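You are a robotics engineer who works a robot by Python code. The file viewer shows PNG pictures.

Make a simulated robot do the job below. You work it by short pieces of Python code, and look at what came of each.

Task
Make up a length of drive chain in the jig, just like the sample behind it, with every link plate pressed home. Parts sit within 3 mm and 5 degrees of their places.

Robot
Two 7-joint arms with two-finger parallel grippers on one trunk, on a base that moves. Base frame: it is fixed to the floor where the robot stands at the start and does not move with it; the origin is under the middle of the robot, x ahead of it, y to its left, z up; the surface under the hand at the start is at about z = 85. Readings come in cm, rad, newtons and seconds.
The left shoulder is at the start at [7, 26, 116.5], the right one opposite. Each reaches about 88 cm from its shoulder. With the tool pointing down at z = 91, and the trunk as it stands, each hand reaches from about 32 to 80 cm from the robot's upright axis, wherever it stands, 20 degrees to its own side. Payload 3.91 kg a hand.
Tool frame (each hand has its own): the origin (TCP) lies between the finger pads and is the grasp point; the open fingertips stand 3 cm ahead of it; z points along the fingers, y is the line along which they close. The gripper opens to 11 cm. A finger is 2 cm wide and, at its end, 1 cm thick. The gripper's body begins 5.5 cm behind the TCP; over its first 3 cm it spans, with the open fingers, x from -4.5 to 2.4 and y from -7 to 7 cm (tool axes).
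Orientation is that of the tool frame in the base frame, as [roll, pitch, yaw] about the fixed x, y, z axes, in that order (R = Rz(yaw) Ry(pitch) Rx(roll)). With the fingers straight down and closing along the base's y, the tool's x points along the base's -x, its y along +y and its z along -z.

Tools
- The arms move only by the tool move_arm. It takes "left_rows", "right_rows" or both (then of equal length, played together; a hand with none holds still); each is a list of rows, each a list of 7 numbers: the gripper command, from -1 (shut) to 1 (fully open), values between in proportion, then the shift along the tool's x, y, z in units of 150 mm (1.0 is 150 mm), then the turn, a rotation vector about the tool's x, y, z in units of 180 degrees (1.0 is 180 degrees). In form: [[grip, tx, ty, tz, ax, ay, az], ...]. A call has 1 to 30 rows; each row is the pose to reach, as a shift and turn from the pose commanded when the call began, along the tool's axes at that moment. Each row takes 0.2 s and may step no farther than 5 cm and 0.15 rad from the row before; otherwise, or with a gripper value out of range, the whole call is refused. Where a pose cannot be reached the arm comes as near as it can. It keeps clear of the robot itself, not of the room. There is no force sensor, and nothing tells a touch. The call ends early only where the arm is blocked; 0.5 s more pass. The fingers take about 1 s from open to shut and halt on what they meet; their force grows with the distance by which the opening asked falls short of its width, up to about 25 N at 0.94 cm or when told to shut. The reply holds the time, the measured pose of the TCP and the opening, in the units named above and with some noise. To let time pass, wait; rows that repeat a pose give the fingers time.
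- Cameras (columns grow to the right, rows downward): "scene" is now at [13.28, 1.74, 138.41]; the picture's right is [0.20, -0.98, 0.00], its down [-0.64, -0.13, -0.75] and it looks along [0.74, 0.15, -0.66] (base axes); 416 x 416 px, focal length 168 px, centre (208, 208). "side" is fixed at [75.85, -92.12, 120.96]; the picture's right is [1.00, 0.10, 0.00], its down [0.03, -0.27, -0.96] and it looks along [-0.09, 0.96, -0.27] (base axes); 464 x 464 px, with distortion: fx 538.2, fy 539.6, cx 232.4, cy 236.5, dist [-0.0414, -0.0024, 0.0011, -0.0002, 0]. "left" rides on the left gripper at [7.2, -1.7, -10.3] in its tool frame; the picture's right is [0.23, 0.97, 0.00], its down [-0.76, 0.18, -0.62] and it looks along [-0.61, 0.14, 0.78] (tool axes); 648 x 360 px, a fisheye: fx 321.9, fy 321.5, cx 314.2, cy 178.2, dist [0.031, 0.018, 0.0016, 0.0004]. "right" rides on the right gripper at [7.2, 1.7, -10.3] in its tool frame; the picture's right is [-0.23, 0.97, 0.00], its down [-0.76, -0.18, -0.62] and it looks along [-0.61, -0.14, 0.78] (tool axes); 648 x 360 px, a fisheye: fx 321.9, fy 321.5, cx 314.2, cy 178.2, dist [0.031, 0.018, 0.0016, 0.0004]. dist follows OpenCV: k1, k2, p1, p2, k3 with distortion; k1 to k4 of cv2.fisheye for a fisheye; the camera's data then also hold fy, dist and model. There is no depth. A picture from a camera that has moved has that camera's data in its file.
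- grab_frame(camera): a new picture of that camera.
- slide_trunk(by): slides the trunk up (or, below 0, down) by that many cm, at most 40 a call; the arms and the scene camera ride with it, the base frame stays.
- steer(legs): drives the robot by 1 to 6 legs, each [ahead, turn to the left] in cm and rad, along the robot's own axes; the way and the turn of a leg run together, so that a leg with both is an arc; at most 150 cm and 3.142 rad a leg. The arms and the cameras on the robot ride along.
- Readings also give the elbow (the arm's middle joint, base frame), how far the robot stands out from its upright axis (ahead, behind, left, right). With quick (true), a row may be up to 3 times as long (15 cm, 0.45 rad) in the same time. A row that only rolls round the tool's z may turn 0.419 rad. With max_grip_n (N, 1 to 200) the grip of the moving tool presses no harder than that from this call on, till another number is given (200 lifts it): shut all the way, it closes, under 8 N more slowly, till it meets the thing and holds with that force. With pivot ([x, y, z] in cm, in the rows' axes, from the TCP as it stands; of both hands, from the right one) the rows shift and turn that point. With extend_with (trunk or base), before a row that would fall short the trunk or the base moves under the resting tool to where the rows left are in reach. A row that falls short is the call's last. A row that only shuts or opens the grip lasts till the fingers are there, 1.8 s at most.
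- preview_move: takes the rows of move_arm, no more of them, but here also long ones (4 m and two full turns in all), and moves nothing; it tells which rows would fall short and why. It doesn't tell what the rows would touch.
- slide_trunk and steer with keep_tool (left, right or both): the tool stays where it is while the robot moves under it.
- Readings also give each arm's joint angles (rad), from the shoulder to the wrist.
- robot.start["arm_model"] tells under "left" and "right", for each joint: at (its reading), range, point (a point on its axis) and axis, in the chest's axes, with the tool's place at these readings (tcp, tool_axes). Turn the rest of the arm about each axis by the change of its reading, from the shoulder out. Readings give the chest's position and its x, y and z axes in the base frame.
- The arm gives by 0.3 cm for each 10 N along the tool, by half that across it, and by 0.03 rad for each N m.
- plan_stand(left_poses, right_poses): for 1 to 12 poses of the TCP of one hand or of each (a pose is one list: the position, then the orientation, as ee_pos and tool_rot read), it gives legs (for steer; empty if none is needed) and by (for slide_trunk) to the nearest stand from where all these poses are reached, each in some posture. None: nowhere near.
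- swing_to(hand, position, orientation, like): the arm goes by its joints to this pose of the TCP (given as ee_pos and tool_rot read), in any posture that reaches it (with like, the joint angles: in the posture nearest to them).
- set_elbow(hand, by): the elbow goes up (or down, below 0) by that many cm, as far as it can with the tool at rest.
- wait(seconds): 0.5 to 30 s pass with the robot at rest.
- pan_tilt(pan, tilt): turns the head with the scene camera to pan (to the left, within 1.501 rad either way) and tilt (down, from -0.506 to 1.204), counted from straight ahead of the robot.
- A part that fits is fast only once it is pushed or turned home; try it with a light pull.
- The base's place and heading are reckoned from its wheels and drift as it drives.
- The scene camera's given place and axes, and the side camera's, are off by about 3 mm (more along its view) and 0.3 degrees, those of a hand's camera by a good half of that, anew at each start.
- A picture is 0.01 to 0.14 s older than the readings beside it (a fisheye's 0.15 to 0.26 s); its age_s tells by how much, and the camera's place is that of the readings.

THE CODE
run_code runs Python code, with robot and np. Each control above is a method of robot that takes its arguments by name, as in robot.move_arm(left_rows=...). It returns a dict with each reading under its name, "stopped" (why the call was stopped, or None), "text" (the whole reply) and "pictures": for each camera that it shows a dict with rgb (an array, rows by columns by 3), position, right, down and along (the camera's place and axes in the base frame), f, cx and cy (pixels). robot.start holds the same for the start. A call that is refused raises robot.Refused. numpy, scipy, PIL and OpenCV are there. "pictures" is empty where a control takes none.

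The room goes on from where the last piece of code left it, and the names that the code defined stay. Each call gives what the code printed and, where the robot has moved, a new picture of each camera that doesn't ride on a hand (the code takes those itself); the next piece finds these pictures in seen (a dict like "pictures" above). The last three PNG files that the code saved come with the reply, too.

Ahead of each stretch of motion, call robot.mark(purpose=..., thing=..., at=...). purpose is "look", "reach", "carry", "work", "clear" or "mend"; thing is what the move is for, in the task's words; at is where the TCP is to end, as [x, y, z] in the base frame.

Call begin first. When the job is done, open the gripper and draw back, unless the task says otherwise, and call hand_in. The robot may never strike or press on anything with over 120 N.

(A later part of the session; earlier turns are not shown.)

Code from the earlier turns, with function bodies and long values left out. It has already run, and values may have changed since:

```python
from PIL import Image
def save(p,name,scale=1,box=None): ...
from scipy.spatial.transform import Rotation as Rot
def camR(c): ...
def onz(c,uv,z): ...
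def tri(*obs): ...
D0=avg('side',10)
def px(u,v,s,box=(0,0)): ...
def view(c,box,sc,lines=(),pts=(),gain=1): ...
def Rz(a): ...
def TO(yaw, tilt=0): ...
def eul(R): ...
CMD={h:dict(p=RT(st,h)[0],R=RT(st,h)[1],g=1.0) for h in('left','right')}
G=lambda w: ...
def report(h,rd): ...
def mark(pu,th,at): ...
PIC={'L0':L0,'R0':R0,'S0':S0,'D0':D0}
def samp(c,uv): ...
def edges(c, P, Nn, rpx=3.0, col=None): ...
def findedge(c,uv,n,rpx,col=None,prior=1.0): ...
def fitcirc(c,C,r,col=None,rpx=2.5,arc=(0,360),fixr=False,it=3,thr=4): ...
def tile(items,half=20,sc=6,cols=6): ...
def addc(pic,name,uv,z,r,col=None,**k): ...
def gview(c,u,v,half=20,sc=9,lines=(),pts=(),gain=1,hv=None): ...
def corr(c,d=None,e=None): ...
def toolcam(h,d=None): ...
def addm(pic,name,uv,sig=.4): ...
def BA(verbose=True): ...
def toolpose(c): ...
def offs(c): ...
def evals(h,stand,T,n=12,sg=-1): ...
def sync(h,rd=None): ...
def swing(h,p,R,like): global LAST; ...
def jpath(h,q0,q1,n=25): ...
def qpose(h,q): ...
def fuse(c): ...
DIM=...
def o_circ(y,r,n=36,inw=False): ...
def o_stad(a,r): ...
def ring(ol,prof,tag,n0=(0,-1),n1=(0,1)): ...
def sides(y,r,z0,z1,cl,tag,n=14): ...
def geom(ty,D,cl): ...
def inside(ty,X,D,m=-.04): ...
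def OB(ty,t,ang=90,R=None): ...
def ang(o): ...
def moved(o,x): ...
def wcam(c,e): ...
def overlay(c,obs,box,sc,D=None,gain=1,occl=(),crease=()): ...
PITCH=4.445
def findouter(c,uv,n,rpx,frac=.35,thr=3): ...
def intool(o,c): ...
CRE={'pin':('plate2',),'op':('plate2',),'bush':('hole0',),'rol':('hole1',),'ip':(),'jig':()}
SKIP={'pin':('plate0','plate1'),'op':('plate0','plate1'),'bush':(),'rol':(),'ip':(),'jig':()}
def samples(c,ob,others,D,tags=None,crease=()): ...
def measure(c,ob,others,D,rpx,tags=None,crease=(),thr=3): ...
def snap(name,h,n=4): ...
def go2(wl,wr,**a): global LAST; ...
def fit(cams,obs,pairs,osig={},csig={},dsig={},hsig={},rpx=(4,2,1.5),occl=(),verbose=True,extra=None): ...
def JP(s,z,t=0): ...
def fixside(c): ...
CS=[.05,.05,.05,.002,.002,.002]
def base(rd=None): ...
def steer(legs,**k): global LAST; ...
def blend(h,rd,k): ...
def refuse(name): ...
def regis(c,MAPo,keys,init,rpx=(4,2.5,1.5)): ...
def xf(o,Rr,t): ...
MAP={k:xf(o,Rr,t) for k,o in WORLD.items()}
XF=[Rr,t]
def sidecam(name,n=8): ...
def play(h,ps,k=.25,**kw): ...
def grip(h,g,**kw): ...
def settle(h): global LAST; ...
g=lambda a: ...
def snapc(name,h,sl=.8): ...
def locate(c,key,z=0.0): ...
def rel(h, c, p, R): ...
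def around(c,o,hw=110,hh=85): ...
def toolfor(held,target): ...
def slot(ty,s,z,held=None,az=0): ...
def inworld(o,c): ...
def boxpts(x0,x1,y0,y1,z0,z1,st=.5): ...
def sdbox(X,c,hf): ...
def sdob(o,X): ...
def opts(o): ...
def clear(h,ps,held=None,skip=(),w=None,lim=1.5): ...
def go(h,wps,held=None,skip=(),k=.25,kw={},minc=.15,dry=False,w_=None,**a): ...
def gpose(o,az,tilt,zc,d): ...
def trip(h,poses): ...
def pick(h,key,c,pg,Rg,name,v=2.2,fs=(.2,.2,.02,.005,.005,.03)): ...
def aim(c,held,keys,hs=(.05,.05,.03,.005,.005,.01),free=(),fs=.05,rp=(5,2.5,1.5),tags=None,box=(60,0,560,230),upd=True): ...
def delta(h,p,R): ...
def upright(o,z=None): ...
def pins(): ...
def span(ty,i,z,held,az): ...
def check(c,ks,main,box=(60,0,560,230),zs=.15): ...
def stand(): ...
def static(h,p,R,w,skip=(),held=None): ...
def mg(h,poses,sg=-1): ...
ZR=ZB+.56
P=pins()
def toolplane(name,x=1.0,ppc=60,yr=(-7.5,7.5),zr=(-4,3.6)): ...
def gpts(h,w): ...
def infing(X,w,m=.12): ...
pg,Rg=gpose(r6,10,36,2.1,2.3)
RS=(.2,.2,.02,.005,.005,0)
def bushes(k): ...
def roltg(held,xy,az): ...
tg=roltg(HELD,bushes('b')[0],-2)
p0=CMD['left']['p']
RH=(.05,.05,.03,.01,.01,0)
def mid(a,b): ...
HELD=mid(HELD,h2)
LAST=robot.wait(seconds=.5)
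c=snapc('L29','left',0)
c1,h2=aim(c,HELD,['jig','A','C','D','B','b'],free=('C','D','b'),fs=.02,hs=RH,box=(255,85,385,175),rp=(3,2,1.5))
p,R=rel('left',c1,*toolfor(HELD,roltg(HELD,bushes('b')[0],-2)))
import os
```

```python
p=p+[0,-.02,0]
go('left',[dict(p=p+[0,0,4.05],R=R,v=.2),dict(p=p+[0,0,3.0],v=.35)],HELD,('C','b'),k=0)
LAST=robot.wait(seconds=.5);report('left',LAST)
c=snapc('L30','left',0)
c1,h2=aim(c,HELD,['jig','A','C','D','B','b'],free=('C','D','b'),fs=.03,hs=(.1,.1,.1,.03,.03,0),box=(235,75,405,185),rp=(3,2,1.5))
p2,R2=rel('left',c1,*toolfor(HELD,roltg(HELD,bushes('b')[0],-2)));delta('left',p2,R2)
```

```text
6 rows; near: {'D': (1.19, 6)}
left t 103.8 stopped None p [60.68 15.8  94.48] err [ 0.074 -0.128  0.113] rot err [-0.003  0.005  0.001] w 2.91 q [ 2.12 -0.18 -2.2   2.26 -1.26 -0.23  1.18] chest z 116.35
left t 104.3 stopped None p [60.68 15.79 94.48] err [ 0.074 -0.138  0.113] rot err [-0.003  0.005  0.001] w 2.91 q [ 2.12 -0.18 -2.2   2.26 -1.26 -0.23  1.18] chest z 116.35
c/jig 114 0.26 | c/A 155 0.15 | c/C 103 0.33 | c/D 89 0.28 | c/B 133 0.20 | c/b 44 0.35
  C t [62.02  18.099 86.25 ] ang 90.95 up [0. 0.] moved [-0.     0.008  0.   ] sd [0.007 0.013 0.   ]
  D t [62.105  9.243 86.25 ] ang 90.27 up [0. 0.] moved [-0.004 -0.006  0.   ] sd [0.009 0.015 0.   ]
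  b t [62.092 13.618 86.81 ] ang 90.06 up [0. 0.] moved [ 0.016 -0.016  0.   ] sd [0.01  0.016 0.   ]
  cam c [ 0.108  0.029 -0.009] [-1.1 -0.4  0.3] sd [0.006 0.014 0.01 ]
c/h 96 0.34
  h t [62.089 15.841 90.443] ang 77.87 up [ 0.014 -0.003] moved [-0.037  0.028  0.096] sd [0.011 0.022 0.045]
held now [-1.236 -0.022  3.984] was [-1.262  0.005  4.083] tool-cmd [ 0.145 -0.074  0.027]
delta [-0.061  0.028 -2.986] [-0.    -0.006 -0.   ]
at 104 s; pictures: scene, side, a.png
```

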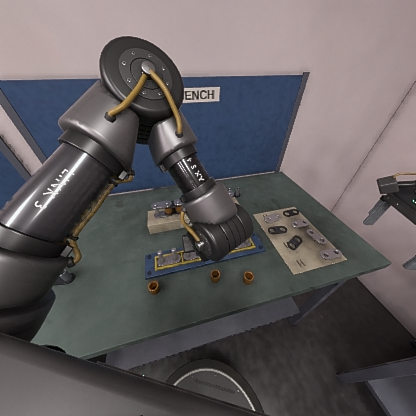

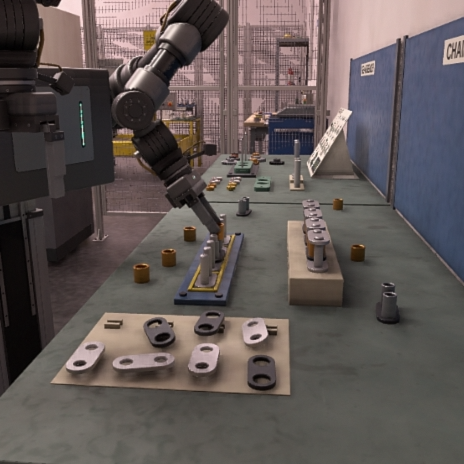

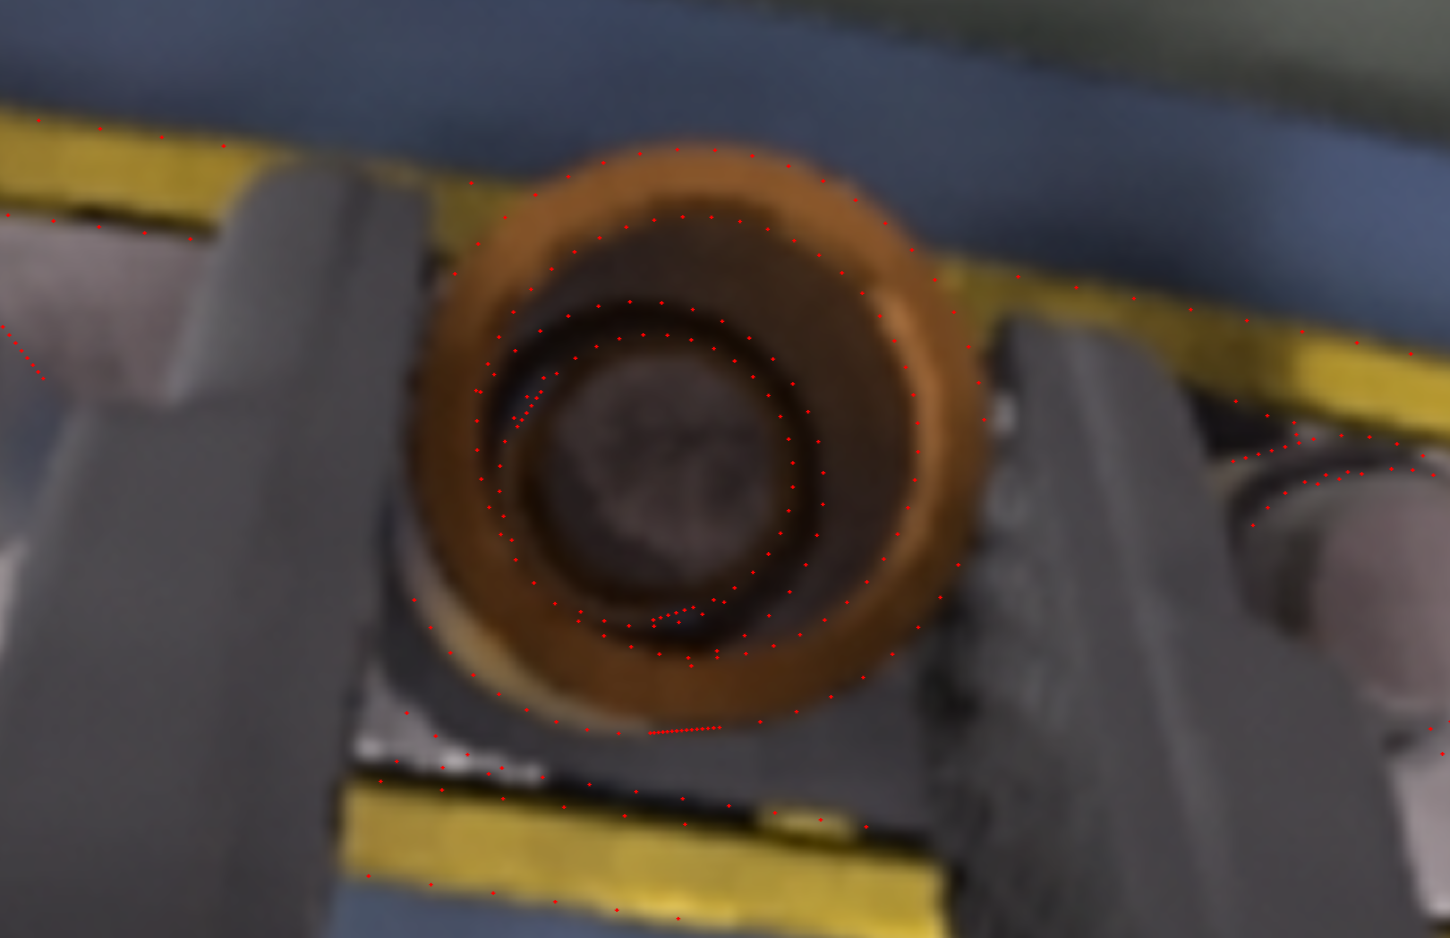

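```python
go('left',[dict(p=p2+[.02,0,.05],v=.9)],HELD,('b',),k=0)
mark('clear','roller',p2+[0,0,5]);grip('left',G(3.55));MAP['r6']=OB('rol',np.r_[bushes('b')[0][:2],ZR])
c=snapc('L31','left',0);save(view(c,(170,50,480,210),4.5),'b.png')
r5=MAP['r5'];pg,Rg=gpose(r5,35,18,2.0,2.2);p0=CMD['left']['p']
pp,Rp=gpose(OB('rol',np.r_[P[4][:2],ZR]),65,18,2.0,2.2)
print(trip('left',[(p0+[0,0,5],CMD['left']['R']),([72,30,100],TO(10,24)),(pg+[-1,0,4.5],Rg),(pg,Rg),(pg+[-3,-3,8],Rg),([72,38,101],Rp),(pp+[0,0,6],Rp),(pp,Rp)]))
mark('reach','roller',pg)
go('left',[dict(p=p0+[0,0,4.6],v=2.2),dict(p=[72,30,100],R=TO(10,24),g=G(4.8)),dict(p=[86,62,96],R=Rg),dict(p=pg+[-1,-.7,4],v=3)])
settle('left');c=snapc('L32','left',0);r5,c=locate(c,'r5');save(overlay(c,[r5],around(c,r5,160,100),3),'a.png')
```

```text
5 rows; near: {'D': (0.89, 5), 'C': (0.23, 5), 'jig': (0.56, 5)}
left t 105.6 stopped None p [60.64 15.8  91.56] err [ 0.075 -0.155  0.129] rot err [-0.004  0.002  0.001] w 2.91 q [ 2.05 -0.21 -2.25  2.24 -1.27 -0.3   1.21] chest z 116.36
left t 106.4 stopped None p [60.58 15.7  91.45] err [ 0.015 -0.255  0.019] rot err [-0.005 -0.004  0.003] w 3.53 q [ 2.04 -0.21 -2.25  2.24 -1.27 -0.3   1.21] chest z 116.35
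every row is in reach
20 rows; near: {'D': (0.63, 1), 'C': (0.41, 3), 'b': (0.63, 1), 'r6': (0.27, 1)}
left t 111.0 stopped None p [90.72 68.82 92.97] err [ 0.228 -0.051 -0.122] rot err [0.001 0.001 0.002] w 4.84 q [ 2.    1.19 -2.22  1.2  -1.24 -0.04 -0.52] chest z 116.49
c/r5 155 0.24
  r5 t [92.046 70.016 85.   ] ang 90.00 up [0. 0.] moved [-0.003  0.055  0.   ] sd [0.005 0.007 0.   ]
  cam c [ 0.     0.    -0.063] [0. 0. 0.] sd [0.    0.    0.035]
at 111 s; pictures: scene, side, b.png, a.png
```

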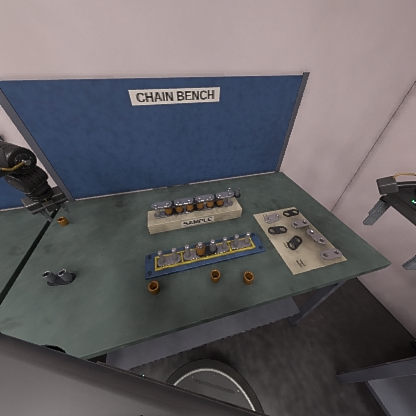

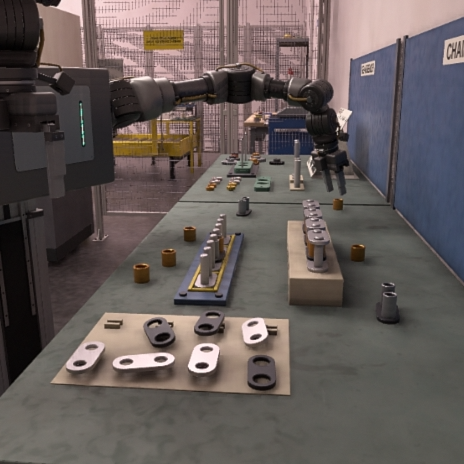

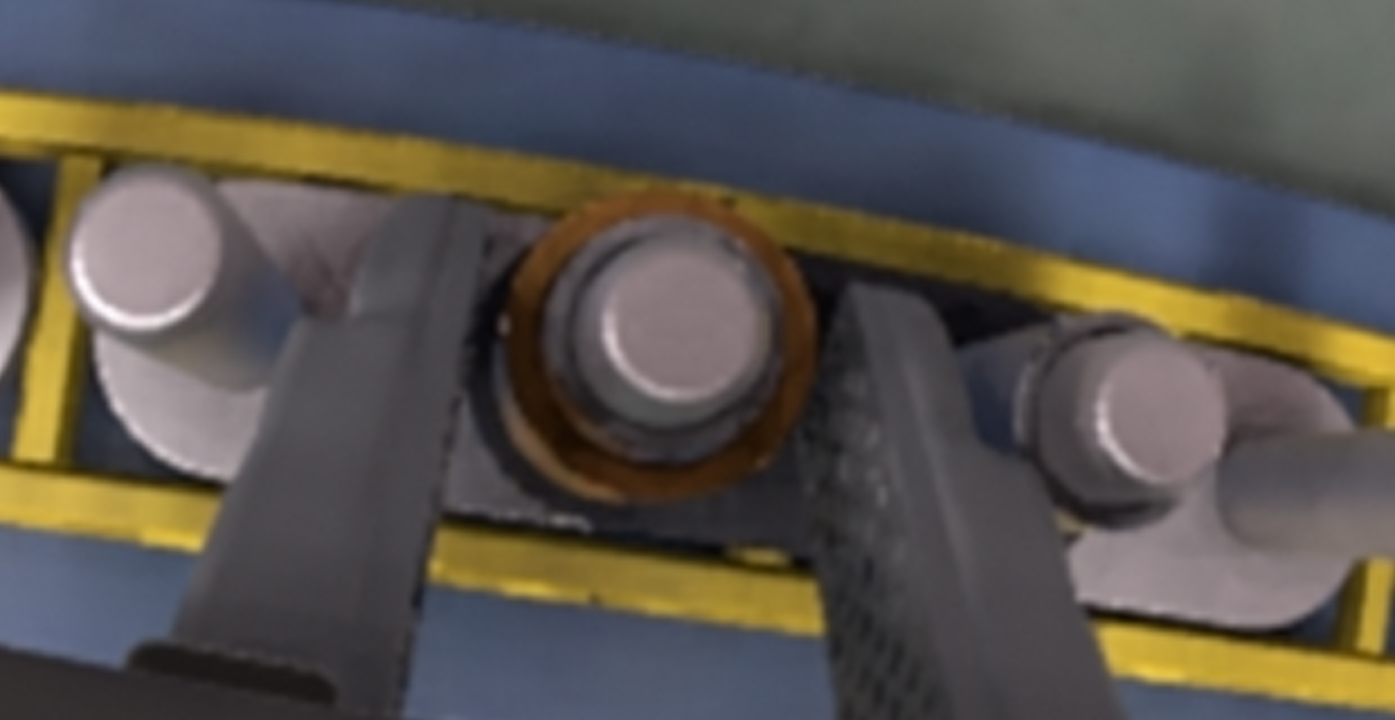

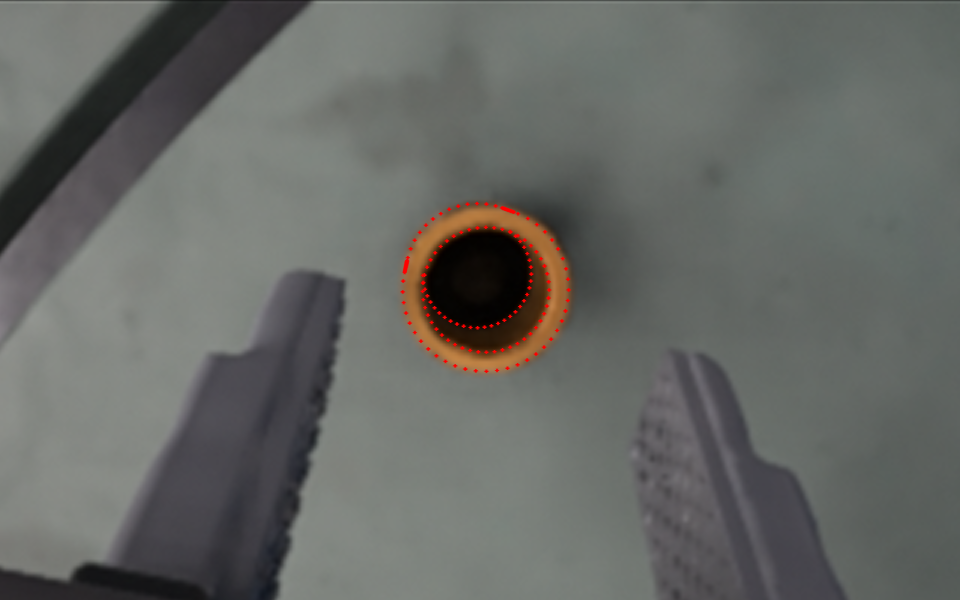

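```python
HELD=pick('left','r5',c,*gpose(r5,35,18,2.0,2.2),'L33',v=1.8,fs=RS)
tg=roltg(HELD,bushes('b')[1],68);p,R=toolfor(HELD,tg)
mark('carry','roller',p);p0=CMD['left']['p']
go('left',[dict(p=p0+[0,0,2.5],v=2.5),dict(p=p0+[-8,-10,9]),dict(p=[72,36,101],R=R),dict(p=p+[.5,2,8.5]),dict(p=p+[0,0,7],v=2),dict(p=p+[0,0,5.2],v=1.2)],HELD)
settle('left');c=snapc('L34','left',0)
c1,h2=aim(c,HELD,['jig','A','C','D','B','b','r6'],free=('A','B','C','D','b','r6'),fs=.02,hs=RH,box=(170,0,470,230))
HELD=mid(HELD,h2);p,R=rel('left',c1,*toolfor(HELD,roltg(HELD,bushes('b')[1],68)));delta('left',p,R)
```

```text
4 rows; near: {'table': (1.03, 4)}
left t 112.5 stopped None p [91.43 69.54 89.14] err [ 0.025 -0.127 -0.053] rot err [0.001 0.001 0.002] w 4.84 q [ 1.86  1.18 -2.17  1.12 -1.16 -0.03 -0.55] chest z 116.41
left t 113.3 stopped None p [91.44 69.57 89.12] err [ 0.028 -0.065 -0.06 ] rot err [-0.001 -0.     0.001] w 2.91 q [ 1.86  1.18 -2.17  1.12 -1.16 -0.03 -0.55] chest z 116.41
c/r5 120 0.44
  r5 t [91.964 69.975 85.007] ang 90.00 up [0.001 0.001] moved [-0.082 -0.041  0.007] sd [0.009 0.014 0.019]
  cam c [ 0.     0.    -0.042] [0. 0. 0.] sd [0.    0.    0.037]
held [-0.618 -0.01   4.091] [ 0.31  -0.    -0.951] [ 0.546 -0.819  0.178]
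22 rows; near: {'table': (0.51, 1), 'D': (0.5, 22), 'b': (1.44, 22)}
left t 118.2 stopped None p [61.87 10.79 96.71] err [0.021 0.031 0.059] rot err [ 0.003  0.001 -0.001] w 2.91 q [ 2.1  -0.14 -2.18  1.66 -1.19  0.54  1.7 ] chest z 116.42
c/jig 32 0.24 | c/A 0 -1.00 | c/C 53 0.24 | c/D 66 0.23 | c/B 5 0.18 | c/b 119 0.21 | c/r6 68 0.90
  A t [61.862 27.023 86.25 ] ang 90.46 up [0. 0.] moved [0. 0. 0.] sd [0.02 0.02 0.  ]
  B t [62.194  0.352 86.25 ] ang -89.41 up [0. 0.] moved [-0.001  0.007  0.   ] sd [0.018 0.018 0.   ]
  C t [62.01 18.09 86.25] ang 91.01 up [0. 0.] moved [-0.01  -0.009  0.   ] sd [0.013 0.013 0.   ]
  D t [62.109  9.238 86.25 ] ang 90.35 up [0. 0.] moved [ 0.004 -0.006  0.   ] sd [0.012 0.014 0.   ]
  b t [62.107 13.621 86.81 ] ang 89.69 up [0. 0.] moved [0.015 0.003 0.   ] sd [0.011 0.011 0.   ]
  r6 t [62.101 15.839 87.37 ] ang 90.00 up [0. 0.] moved [ 0.011 -0.001  0.   ] sd [0.012 0.013 0.   ]
  cam c [-0.028  0.104 -0.044] [-4.6 -1.7  1.4] sd [0.017 0.018 0.027]
c/h 125 0.37
  h t [62.078 11.492 92.554] ang 122.99 up [-0.008  0.009] moved [0.022 0.006 0.037] sd [0.01  0.013 0.025]
held now [-0.593  0.008  4.06 ] was [-0.618 -0.01   4.091] tool-cmd [-0.052  0.09  -0.066]
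delta [ 0.047 -0.112 -5.168] [ 0.005  0.005 -0.001]
at 119 s; pictures: scene, side, a.png
```

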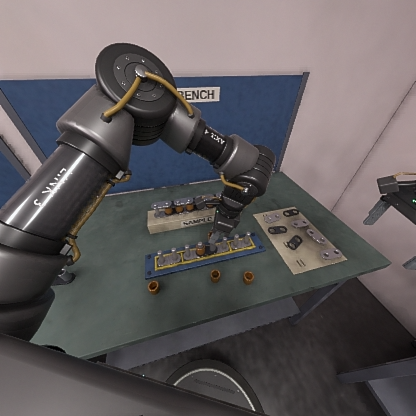

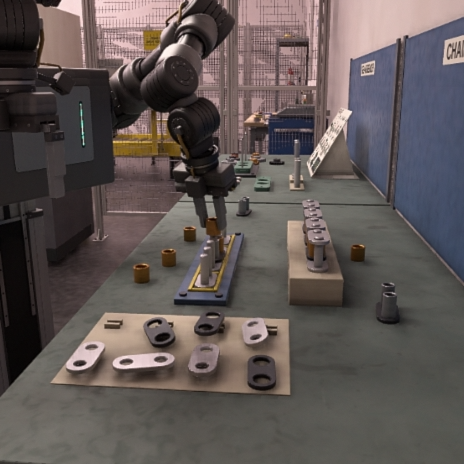

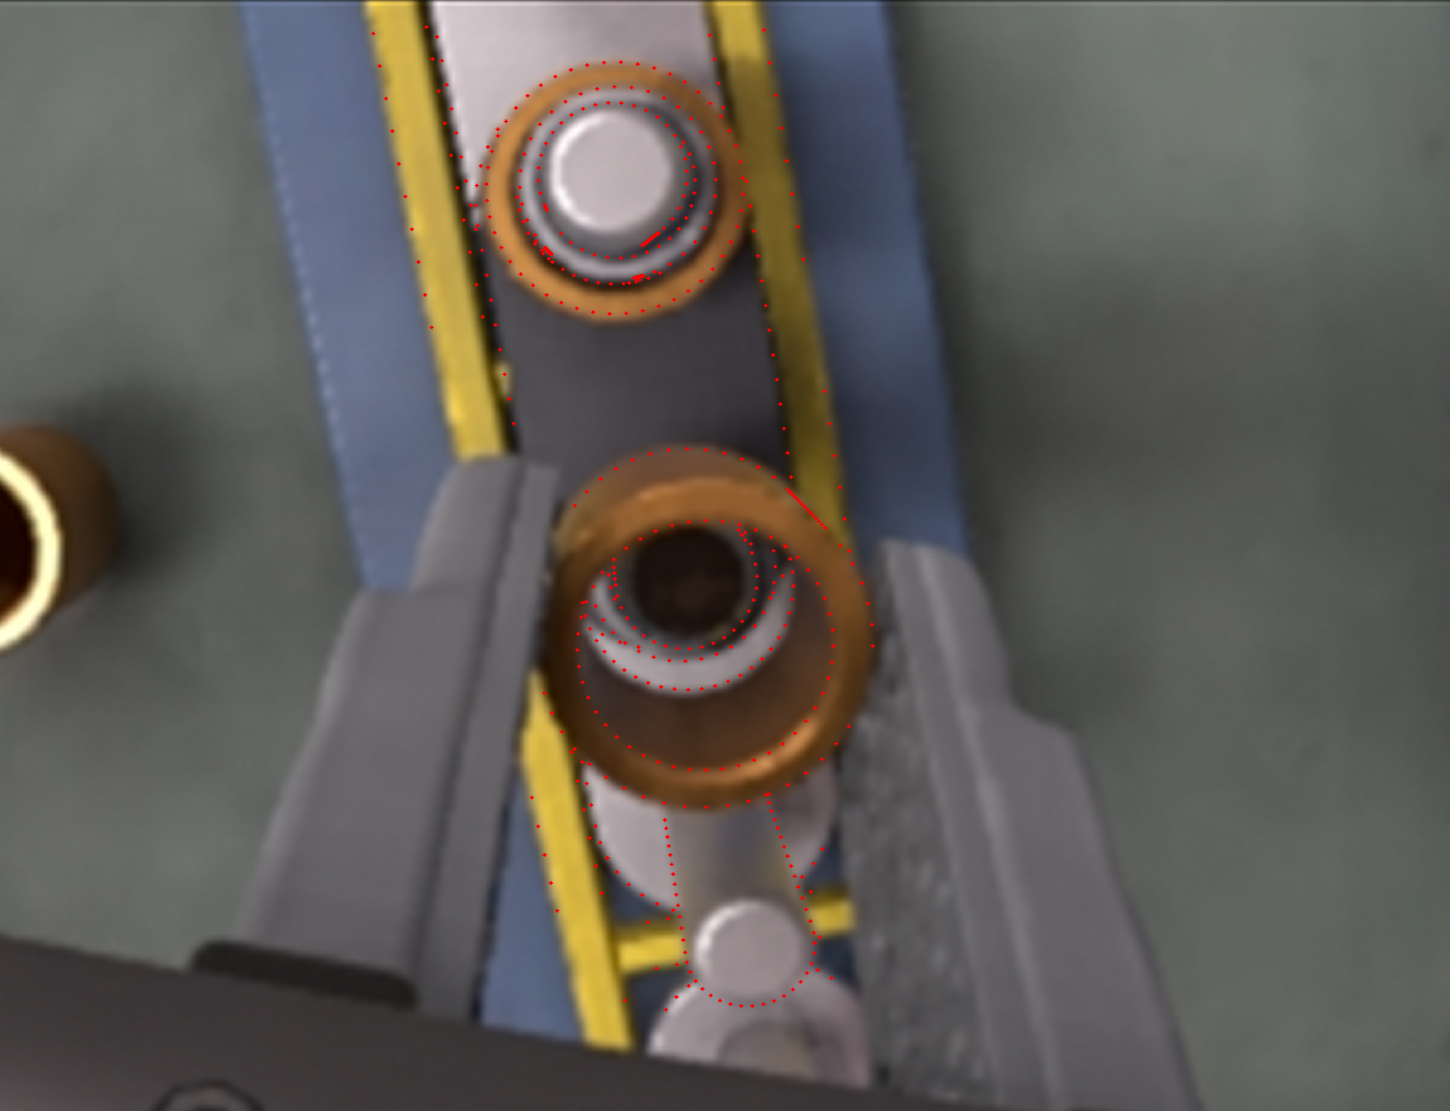

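```python
def insert(h,p,R,z1,z2,held,skip,v=.4):
    go(h,[dict(p=p+[0,0,z1],R=R,v=.5),dict(p=p+[0,0,z2],v=v)],held,skip,k=0)
p=p+[0,.02,0]
insert('left',p,R,4.5,3.05,HELD,('D','b'))
c=snapc('L35','left',0)
c1,h2=aim(c,HELD,['jig','C','D','b','r6'],hs=(.1,.1,.1,.03,.03,0),box=(200,20,440,200),rp=(3,2,1.5))
```

```text
7 rows; near: {}
left t 120.6 stopped None p [61.83 10.81 94.65] err [-0.076  0.135  0.103] rot err [-0.003 -0.004  0.   ] w 2.91 q [ 2.06 -0.15 -2.2   1.65 -1.18  0.5   1.71] chest z 116.42
c/jig 27 0.27 | c/C 51 0.26 | c/D 66 0.29 | c/b 104 0.24 | c/r6 67 0.89
  cam c [ 0.037  0.076 -0.093] [-3.2 -1.6  0.8] sd [0.009 0.01  0.022]
c/h 101 0.27
  h t [62.144 11.478 90.451] ang 122.92 up [-0.001 -0.014] moved [-0.004  0.044 -0.004] sd [0.014 0.012 0.044]
held now [-0.569 -0.021  4.091] was [-0.605 -0.001  4.075] tool-cmd [-0.011  0.115 -0.03 ]
at 121 s; pictures: scene, side, a.png
```

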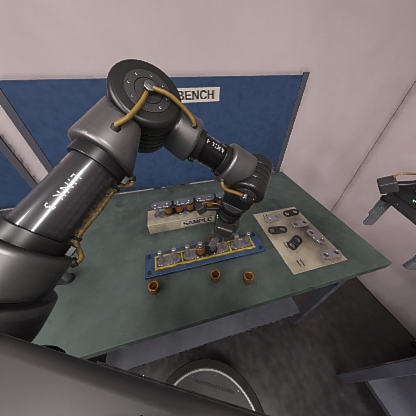

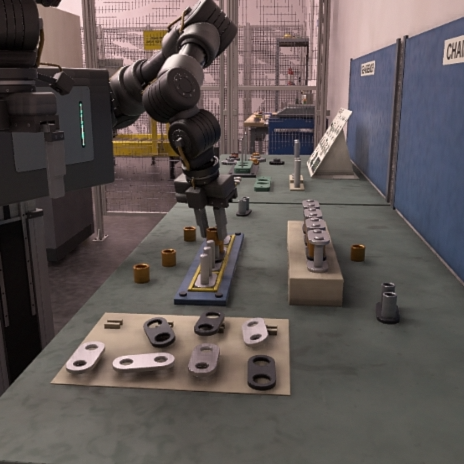

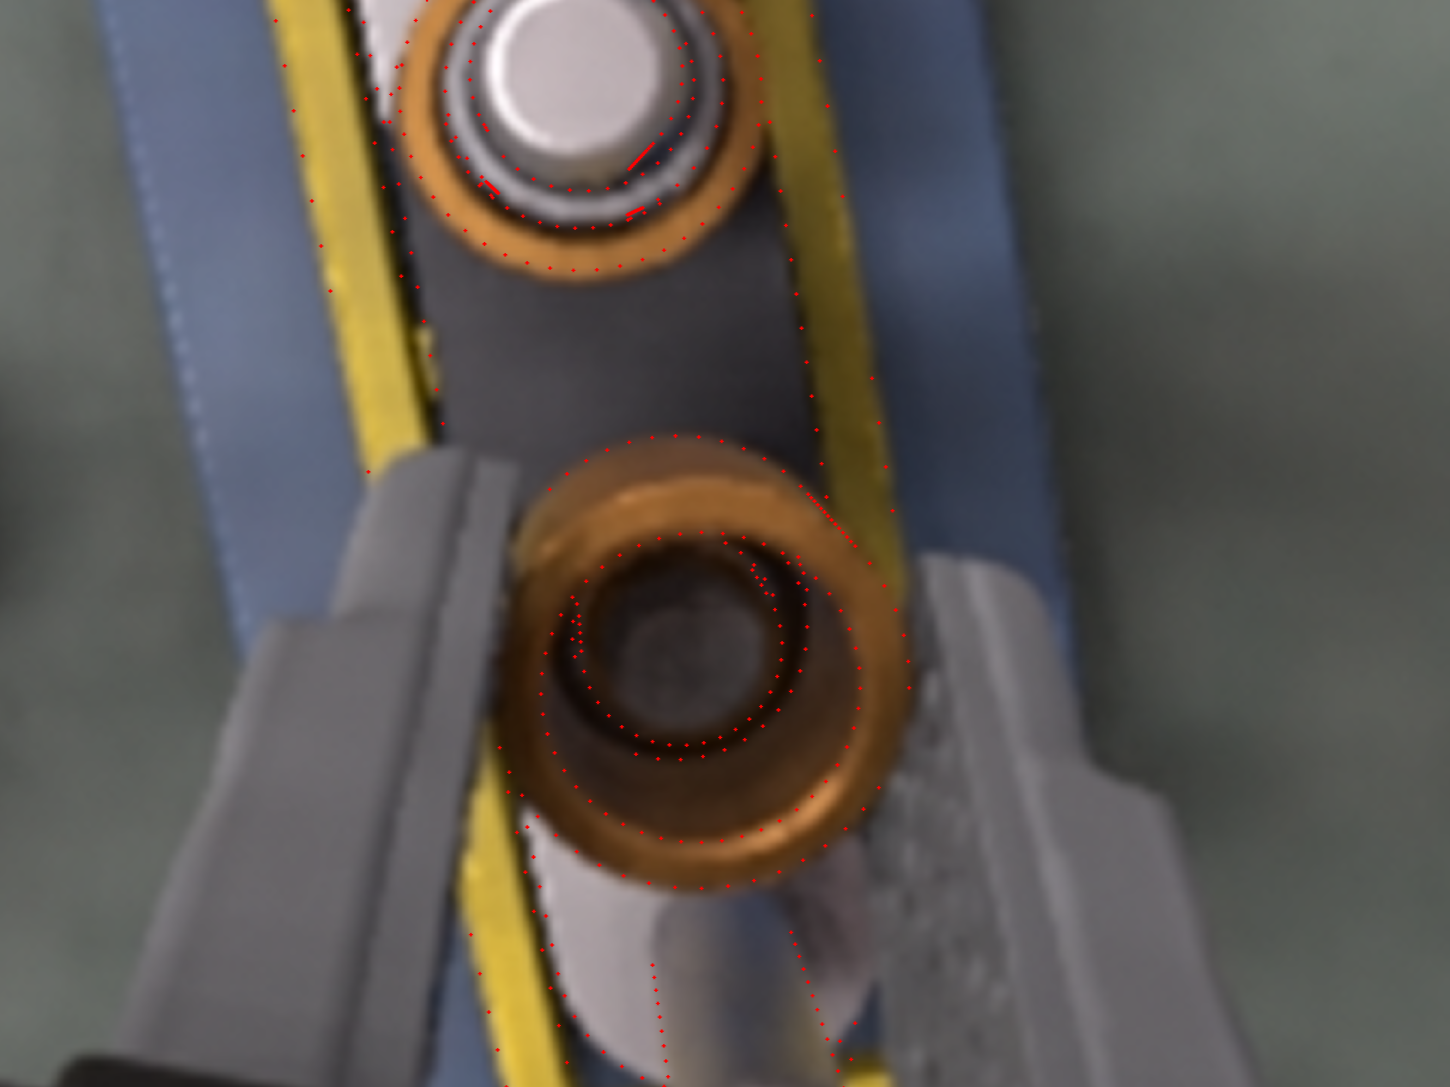

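```python
go('left',[dict(p=p+[0,0,.05],v=.9)],HELD,('b',),k=0)
mark('clear','roller',p+[0,0,5]);grip('left',G(3.9));MAP['r5']=OB('rol',np.r_[bushes('b')[1][:2],ZR])
c=snapc('L36','left',0);save(view(c,(170,20,480,230),3.5),'b.png')
cR0=corr(PIC['R0']);cD=corr(D0);cR1=corr(PIC['R1'])
r6_=lambda u,v:(cR0,px(u,v,6,(80,40)));d5=lambda u,v:(cD,px(u,v,5,(40,290)))
PL={}
for k,ty,a,b in(('o1','op',(r6_(278,165),d5(259,286)),(r6_(118,236),d5(199,366))),('o2','op',(r6_(280,462),d5(432,358)),(r6_(410,613),d5(604,346))),('o4','op',(r6_(1108,892),d5(1066,169)),(r6_(943,945),d5(1080,234))),
  ('i1','ip',(r6_(793,330),d5(574,166)),(r6_(660,470),d5(611,233))),('i2','ip',(r6_(1095,651),d5(864,125)),(r6_(895,680),d5(828,185)))):
    A_,ea=tri(*a);B_,eb=tri(*b);print(k,A_,B_,np.linalg.norm(A_-B_),ea,eb);dd=A_-B_;PL[k]=OB(ty,(A_+B_)/2-[0,0,.5],np.degrees(np.arctan2(dd[1],dd[0])))
zt=np.mean([o['t'][2] for o in PL.values()])+.5
for k,ty,a,b in(('o3','op',d5(833,296),d5(811,377)),('i3','ip',d5(1108,355),d5(1109,441))):
    A_=onz(*a,zt);B_=onz(*b,zt);dd=A_-B_;print(k,A_,B_,np.linalg.norm(dd));PL[k]=OB(ty,(A_+B_)/2-[0,0,.5],np.degrees(np.arctan2(dd[1],dd[0])))
save(overlay(cD,list(PL.values()),(40,290,310,410),5),'a.png')
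```

```text
5 rows; near: {'D': (0.21, 3), 'jig': (0.66, 5), 'C': (1.49, 5)}
left t 121.7 stopped None p [61.78 10.77 91.67] err [-0.126  0.095  0.123] rot err [-0.003 -0.004  0.   ] w 2.91 q [ 2.   -0.16 -2.22  1.64 -1.17  0.45  1.72] chest z 116.43
left t 122.5 stopped None p [61.91 10.67 91.51] err [ 0.004 -0.005 -0.037] rot err [-0.001  0.002  0.   ] w 3.91 q [ 1.99 -0.16 -2.22  1.63 -1.17  0.45  1.72] chest z 116.42
o1 [ 49.934 -27.738  86.605] [ 49.954 -32.194  86.602] 4.456086138586067 [array([0., 0.]), array([-0.,  0.])] [array([-0.1, -0.1]), array([0.1, 0. ])]
o2 [ 55.811 -31.169  86.608] [ 60.089 -30.06   86.588] 4.419522539876082 [array([0.1, 0.1]), array([-0.1,  0. ])] [array([0.1, 0.1]), array([-0.2,  0. ])]
o4 [ 71.369 -17.341  86.276] [ 72.048 -21.76   86.307] 4.4710310221280345 [array([0.1, 0.1]), array([-0.1,  0.1])] [array([0.1, 0.1]), array([-0.1,  0.1])]
i1 [ 56.527 -18.874  86.411] [ 58.628 -22.905  86.269] 4.5483751706903 [array([0.3, 0.4]), array([-0.4,  0.1])] [array([0.1, 0.1]), array([-0.1,  0. ])]
i2 [ 64.904 -15.395  86.567] [ 64.487 -19.815  86.604] 4.439829706650166 [array([0.2, 0.4]), array([-0.3,  0.2])] [array([0., 0.]), array([-0.,  0.])]
o3 [ 65.626 -26.497  86.484] [ 65.713 -30.932  86.484] 4.435687418001529
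i3 [ 73.227 -29.051  86.484] [ 73.463 -33.345  86.484] 4.300996433523082
at 123 s; pictures: scene, side, b.png, a.png
```

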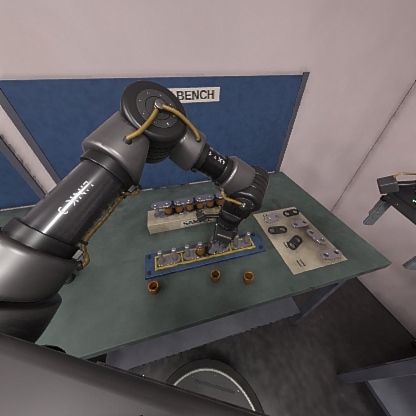

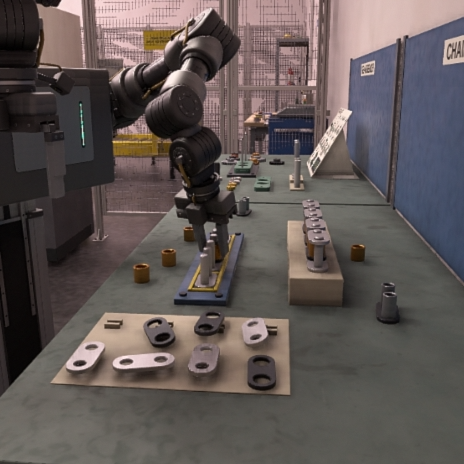

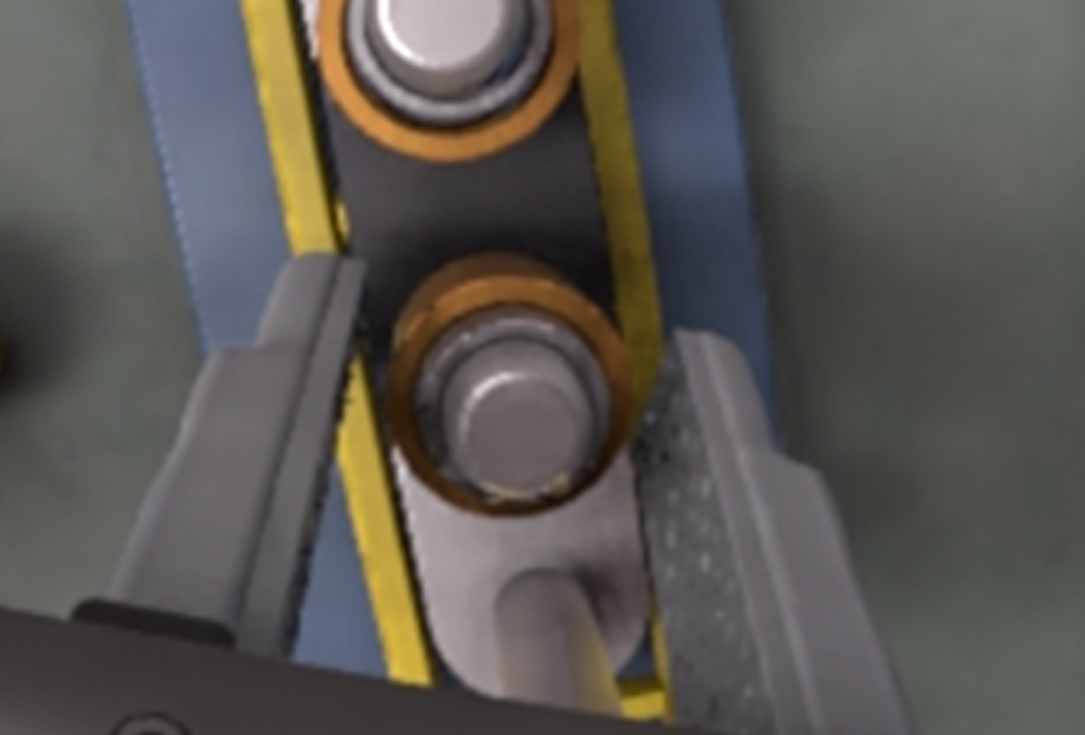

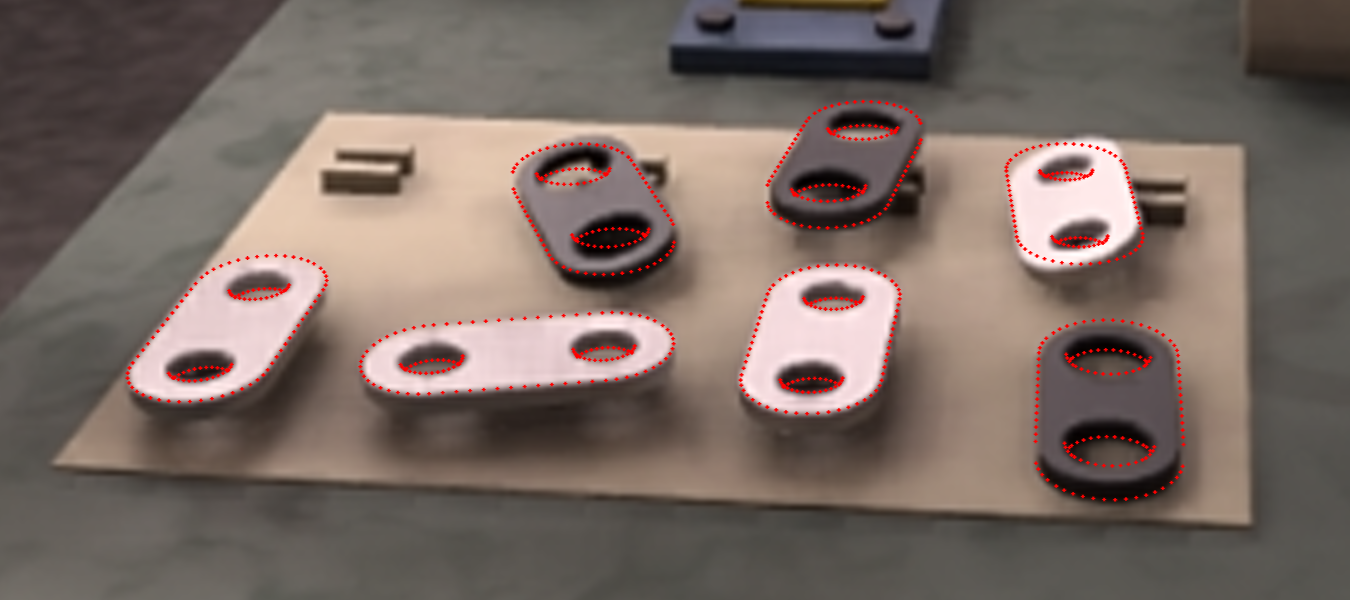

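```python
def xfcam(c,Rr,t):
    o=dict(c);o['position']=Rr@c['position']+t;o['right'],o['down'],o['along']=camR(c)@Rr.T
    if 'tp' in c: o['tp']=Rr@c['tp']+t;o['tR']=Rr@c['tR']
    return o
CRE.update(op=('plate2','hole2'),ip=('hole2',));SKIP.update(op=('plate0','plate1','hole0','hole1'),ip=('hole0',))
cams={'R0':xfcam(corr(PIC['R0']),*XF),'R1':xfcam(corr(PIC['R1']),*XF),'D0':xfcam(corr(D0),*XF),'L10':corr(PIC['L10']),'L11':corr(PIC['L11'])}
PM={k:xf(o,*XF) for k,o in PL.items()}
for k in PM: PM[k]['pv']=.5
PM['o3']['t'][2]+=.1;PM['i3']['t'][2]+=.1
PM['o4']=moved(PM['o4'],np.r_[0,0,0,0,-.25,0]);PM['i1']=moved(PM['i1'],np.r_[0,0,0,0,-.15,0])
pairs=[('R0','jig'),('D0','jig'),('L10','jig')]+[('D0',k) for k in PM]+[('R0',k) for k in PM if k!='o3']+[('R1',k) for k in('o1','o2','o3','i3')]+[('L10',k) for k in('o1','o2','o3','o4','i1','i2')]
PM['jig']=MAP['jig']
DIM.update(ho=.85,hi=1.13)
O,C,D=fit(cams,PM,pairs,{k:[.3,.3,.2,.1,.1,.05] for k in PM if k!='jig'},{k:CS for k in('R0','R1','L10')},dict(ho=.05,hi=.05),rpx=(4,2.5,1.5,1.5));print()
pl=[O[k] for k in PL]
save(overlay(C['D0'],pl,(40,290,310,410),5,D),'a.png');save(overlay(C['L10'],pl,(480,0,648,290),3.6,D),'b.png');save(overlay(C['R0'],pl,(80,40,300,220),5,D),'c.png')
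```

```text
R0/jig 311 0.13 | D0/jig 175 0.12 | L10/jig 113 0.24 | D0/o1 140 0.12 | D0/o2 140 0.13 | D0/o4 140 0.12 | D0/i1 144 0.25 | D0/i2 138 0.24 | D0/o3 140 0.15 | D0/i3 143 0.24 | R0/o1 140 0.23 | R0/o2 135 0.25 | R0/o4 140 0.37 | R0/i1 178 0.15 | R0/i2 176 0.14 | R0/i3 120 0.73 | R1/o1 66 0.24 | R1/o2 86 0.14 | R1/o3 67 0.15 | R1/i3 99 0.56 | L10/o1 96 0.24 | L10/o2 139 0.24 | L10/o3 70 0.26 | L10/o4 102 0.27 | L10/i1 137 0.25 | L10/i2 161 0.24
  o1 t [ 50.435 -29.482  86.083] ang 90.77 up [-0.     0.002] moved [-0.038  0.039 -0.021] sd [0.009 0.018 0.012]
  o2 t [ 58.477 -30.168  86.083] ang -164.39 up [0.    0.004] moved [-0.001  0.002 -0.015] sd [0.01  0.017 0.011]
  o4 t [ 72.353 -19.006  85.793] ang 99.10 up [-0.298 -0.048] moved [-0.033  0.073 -0.022] sd [0.009 0.016 0.011]
  i1 t [ 58.237 -20.389  85.782] ang 118.01 up [-0.147 -0.141] moved [ 0.057 -0.015 -0.068] sd [0.009 0.015 0.011]
  i2 t [ 65.283 -17.157  86.074] ang 84.44 up [0.007 0.001] moved [ 0.063  0.003 -0.012] sd [0.008 0.014 0.011]
  o3 t [ 66.207 -28.482  86.074] ang 91.08 up [-0.001  0.001] moved [ 0.008 -0.214 -0.01 ] sd [0.009 0.02  0.012]
  i3 t [ 73.836 -30.616  85.805] ang 93.25 up [0.01  0.003] moved [-0.033  0.137 -0.279] sd [0.011 0.024 0.016]
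  cam R0 [-0.041  0.031 -0.038] [ 0.4 -1.   1.1] sd [0.026 0.022 0.021]
  cam R1 [ 0.022 -0.092  0.041] [-3.4 -2.1  0.7] sd [0.03  0.037 0.04 ]
  cam L10 [ 0.008 -0.02   0.026] [ 1.2  1.3 -0.7] sd [0.01  0.012 0.013]
  ho=0.835(0.004)  hi=1.100(0.005)
at 123 s; pictures: a.png, b.png, c.png
```

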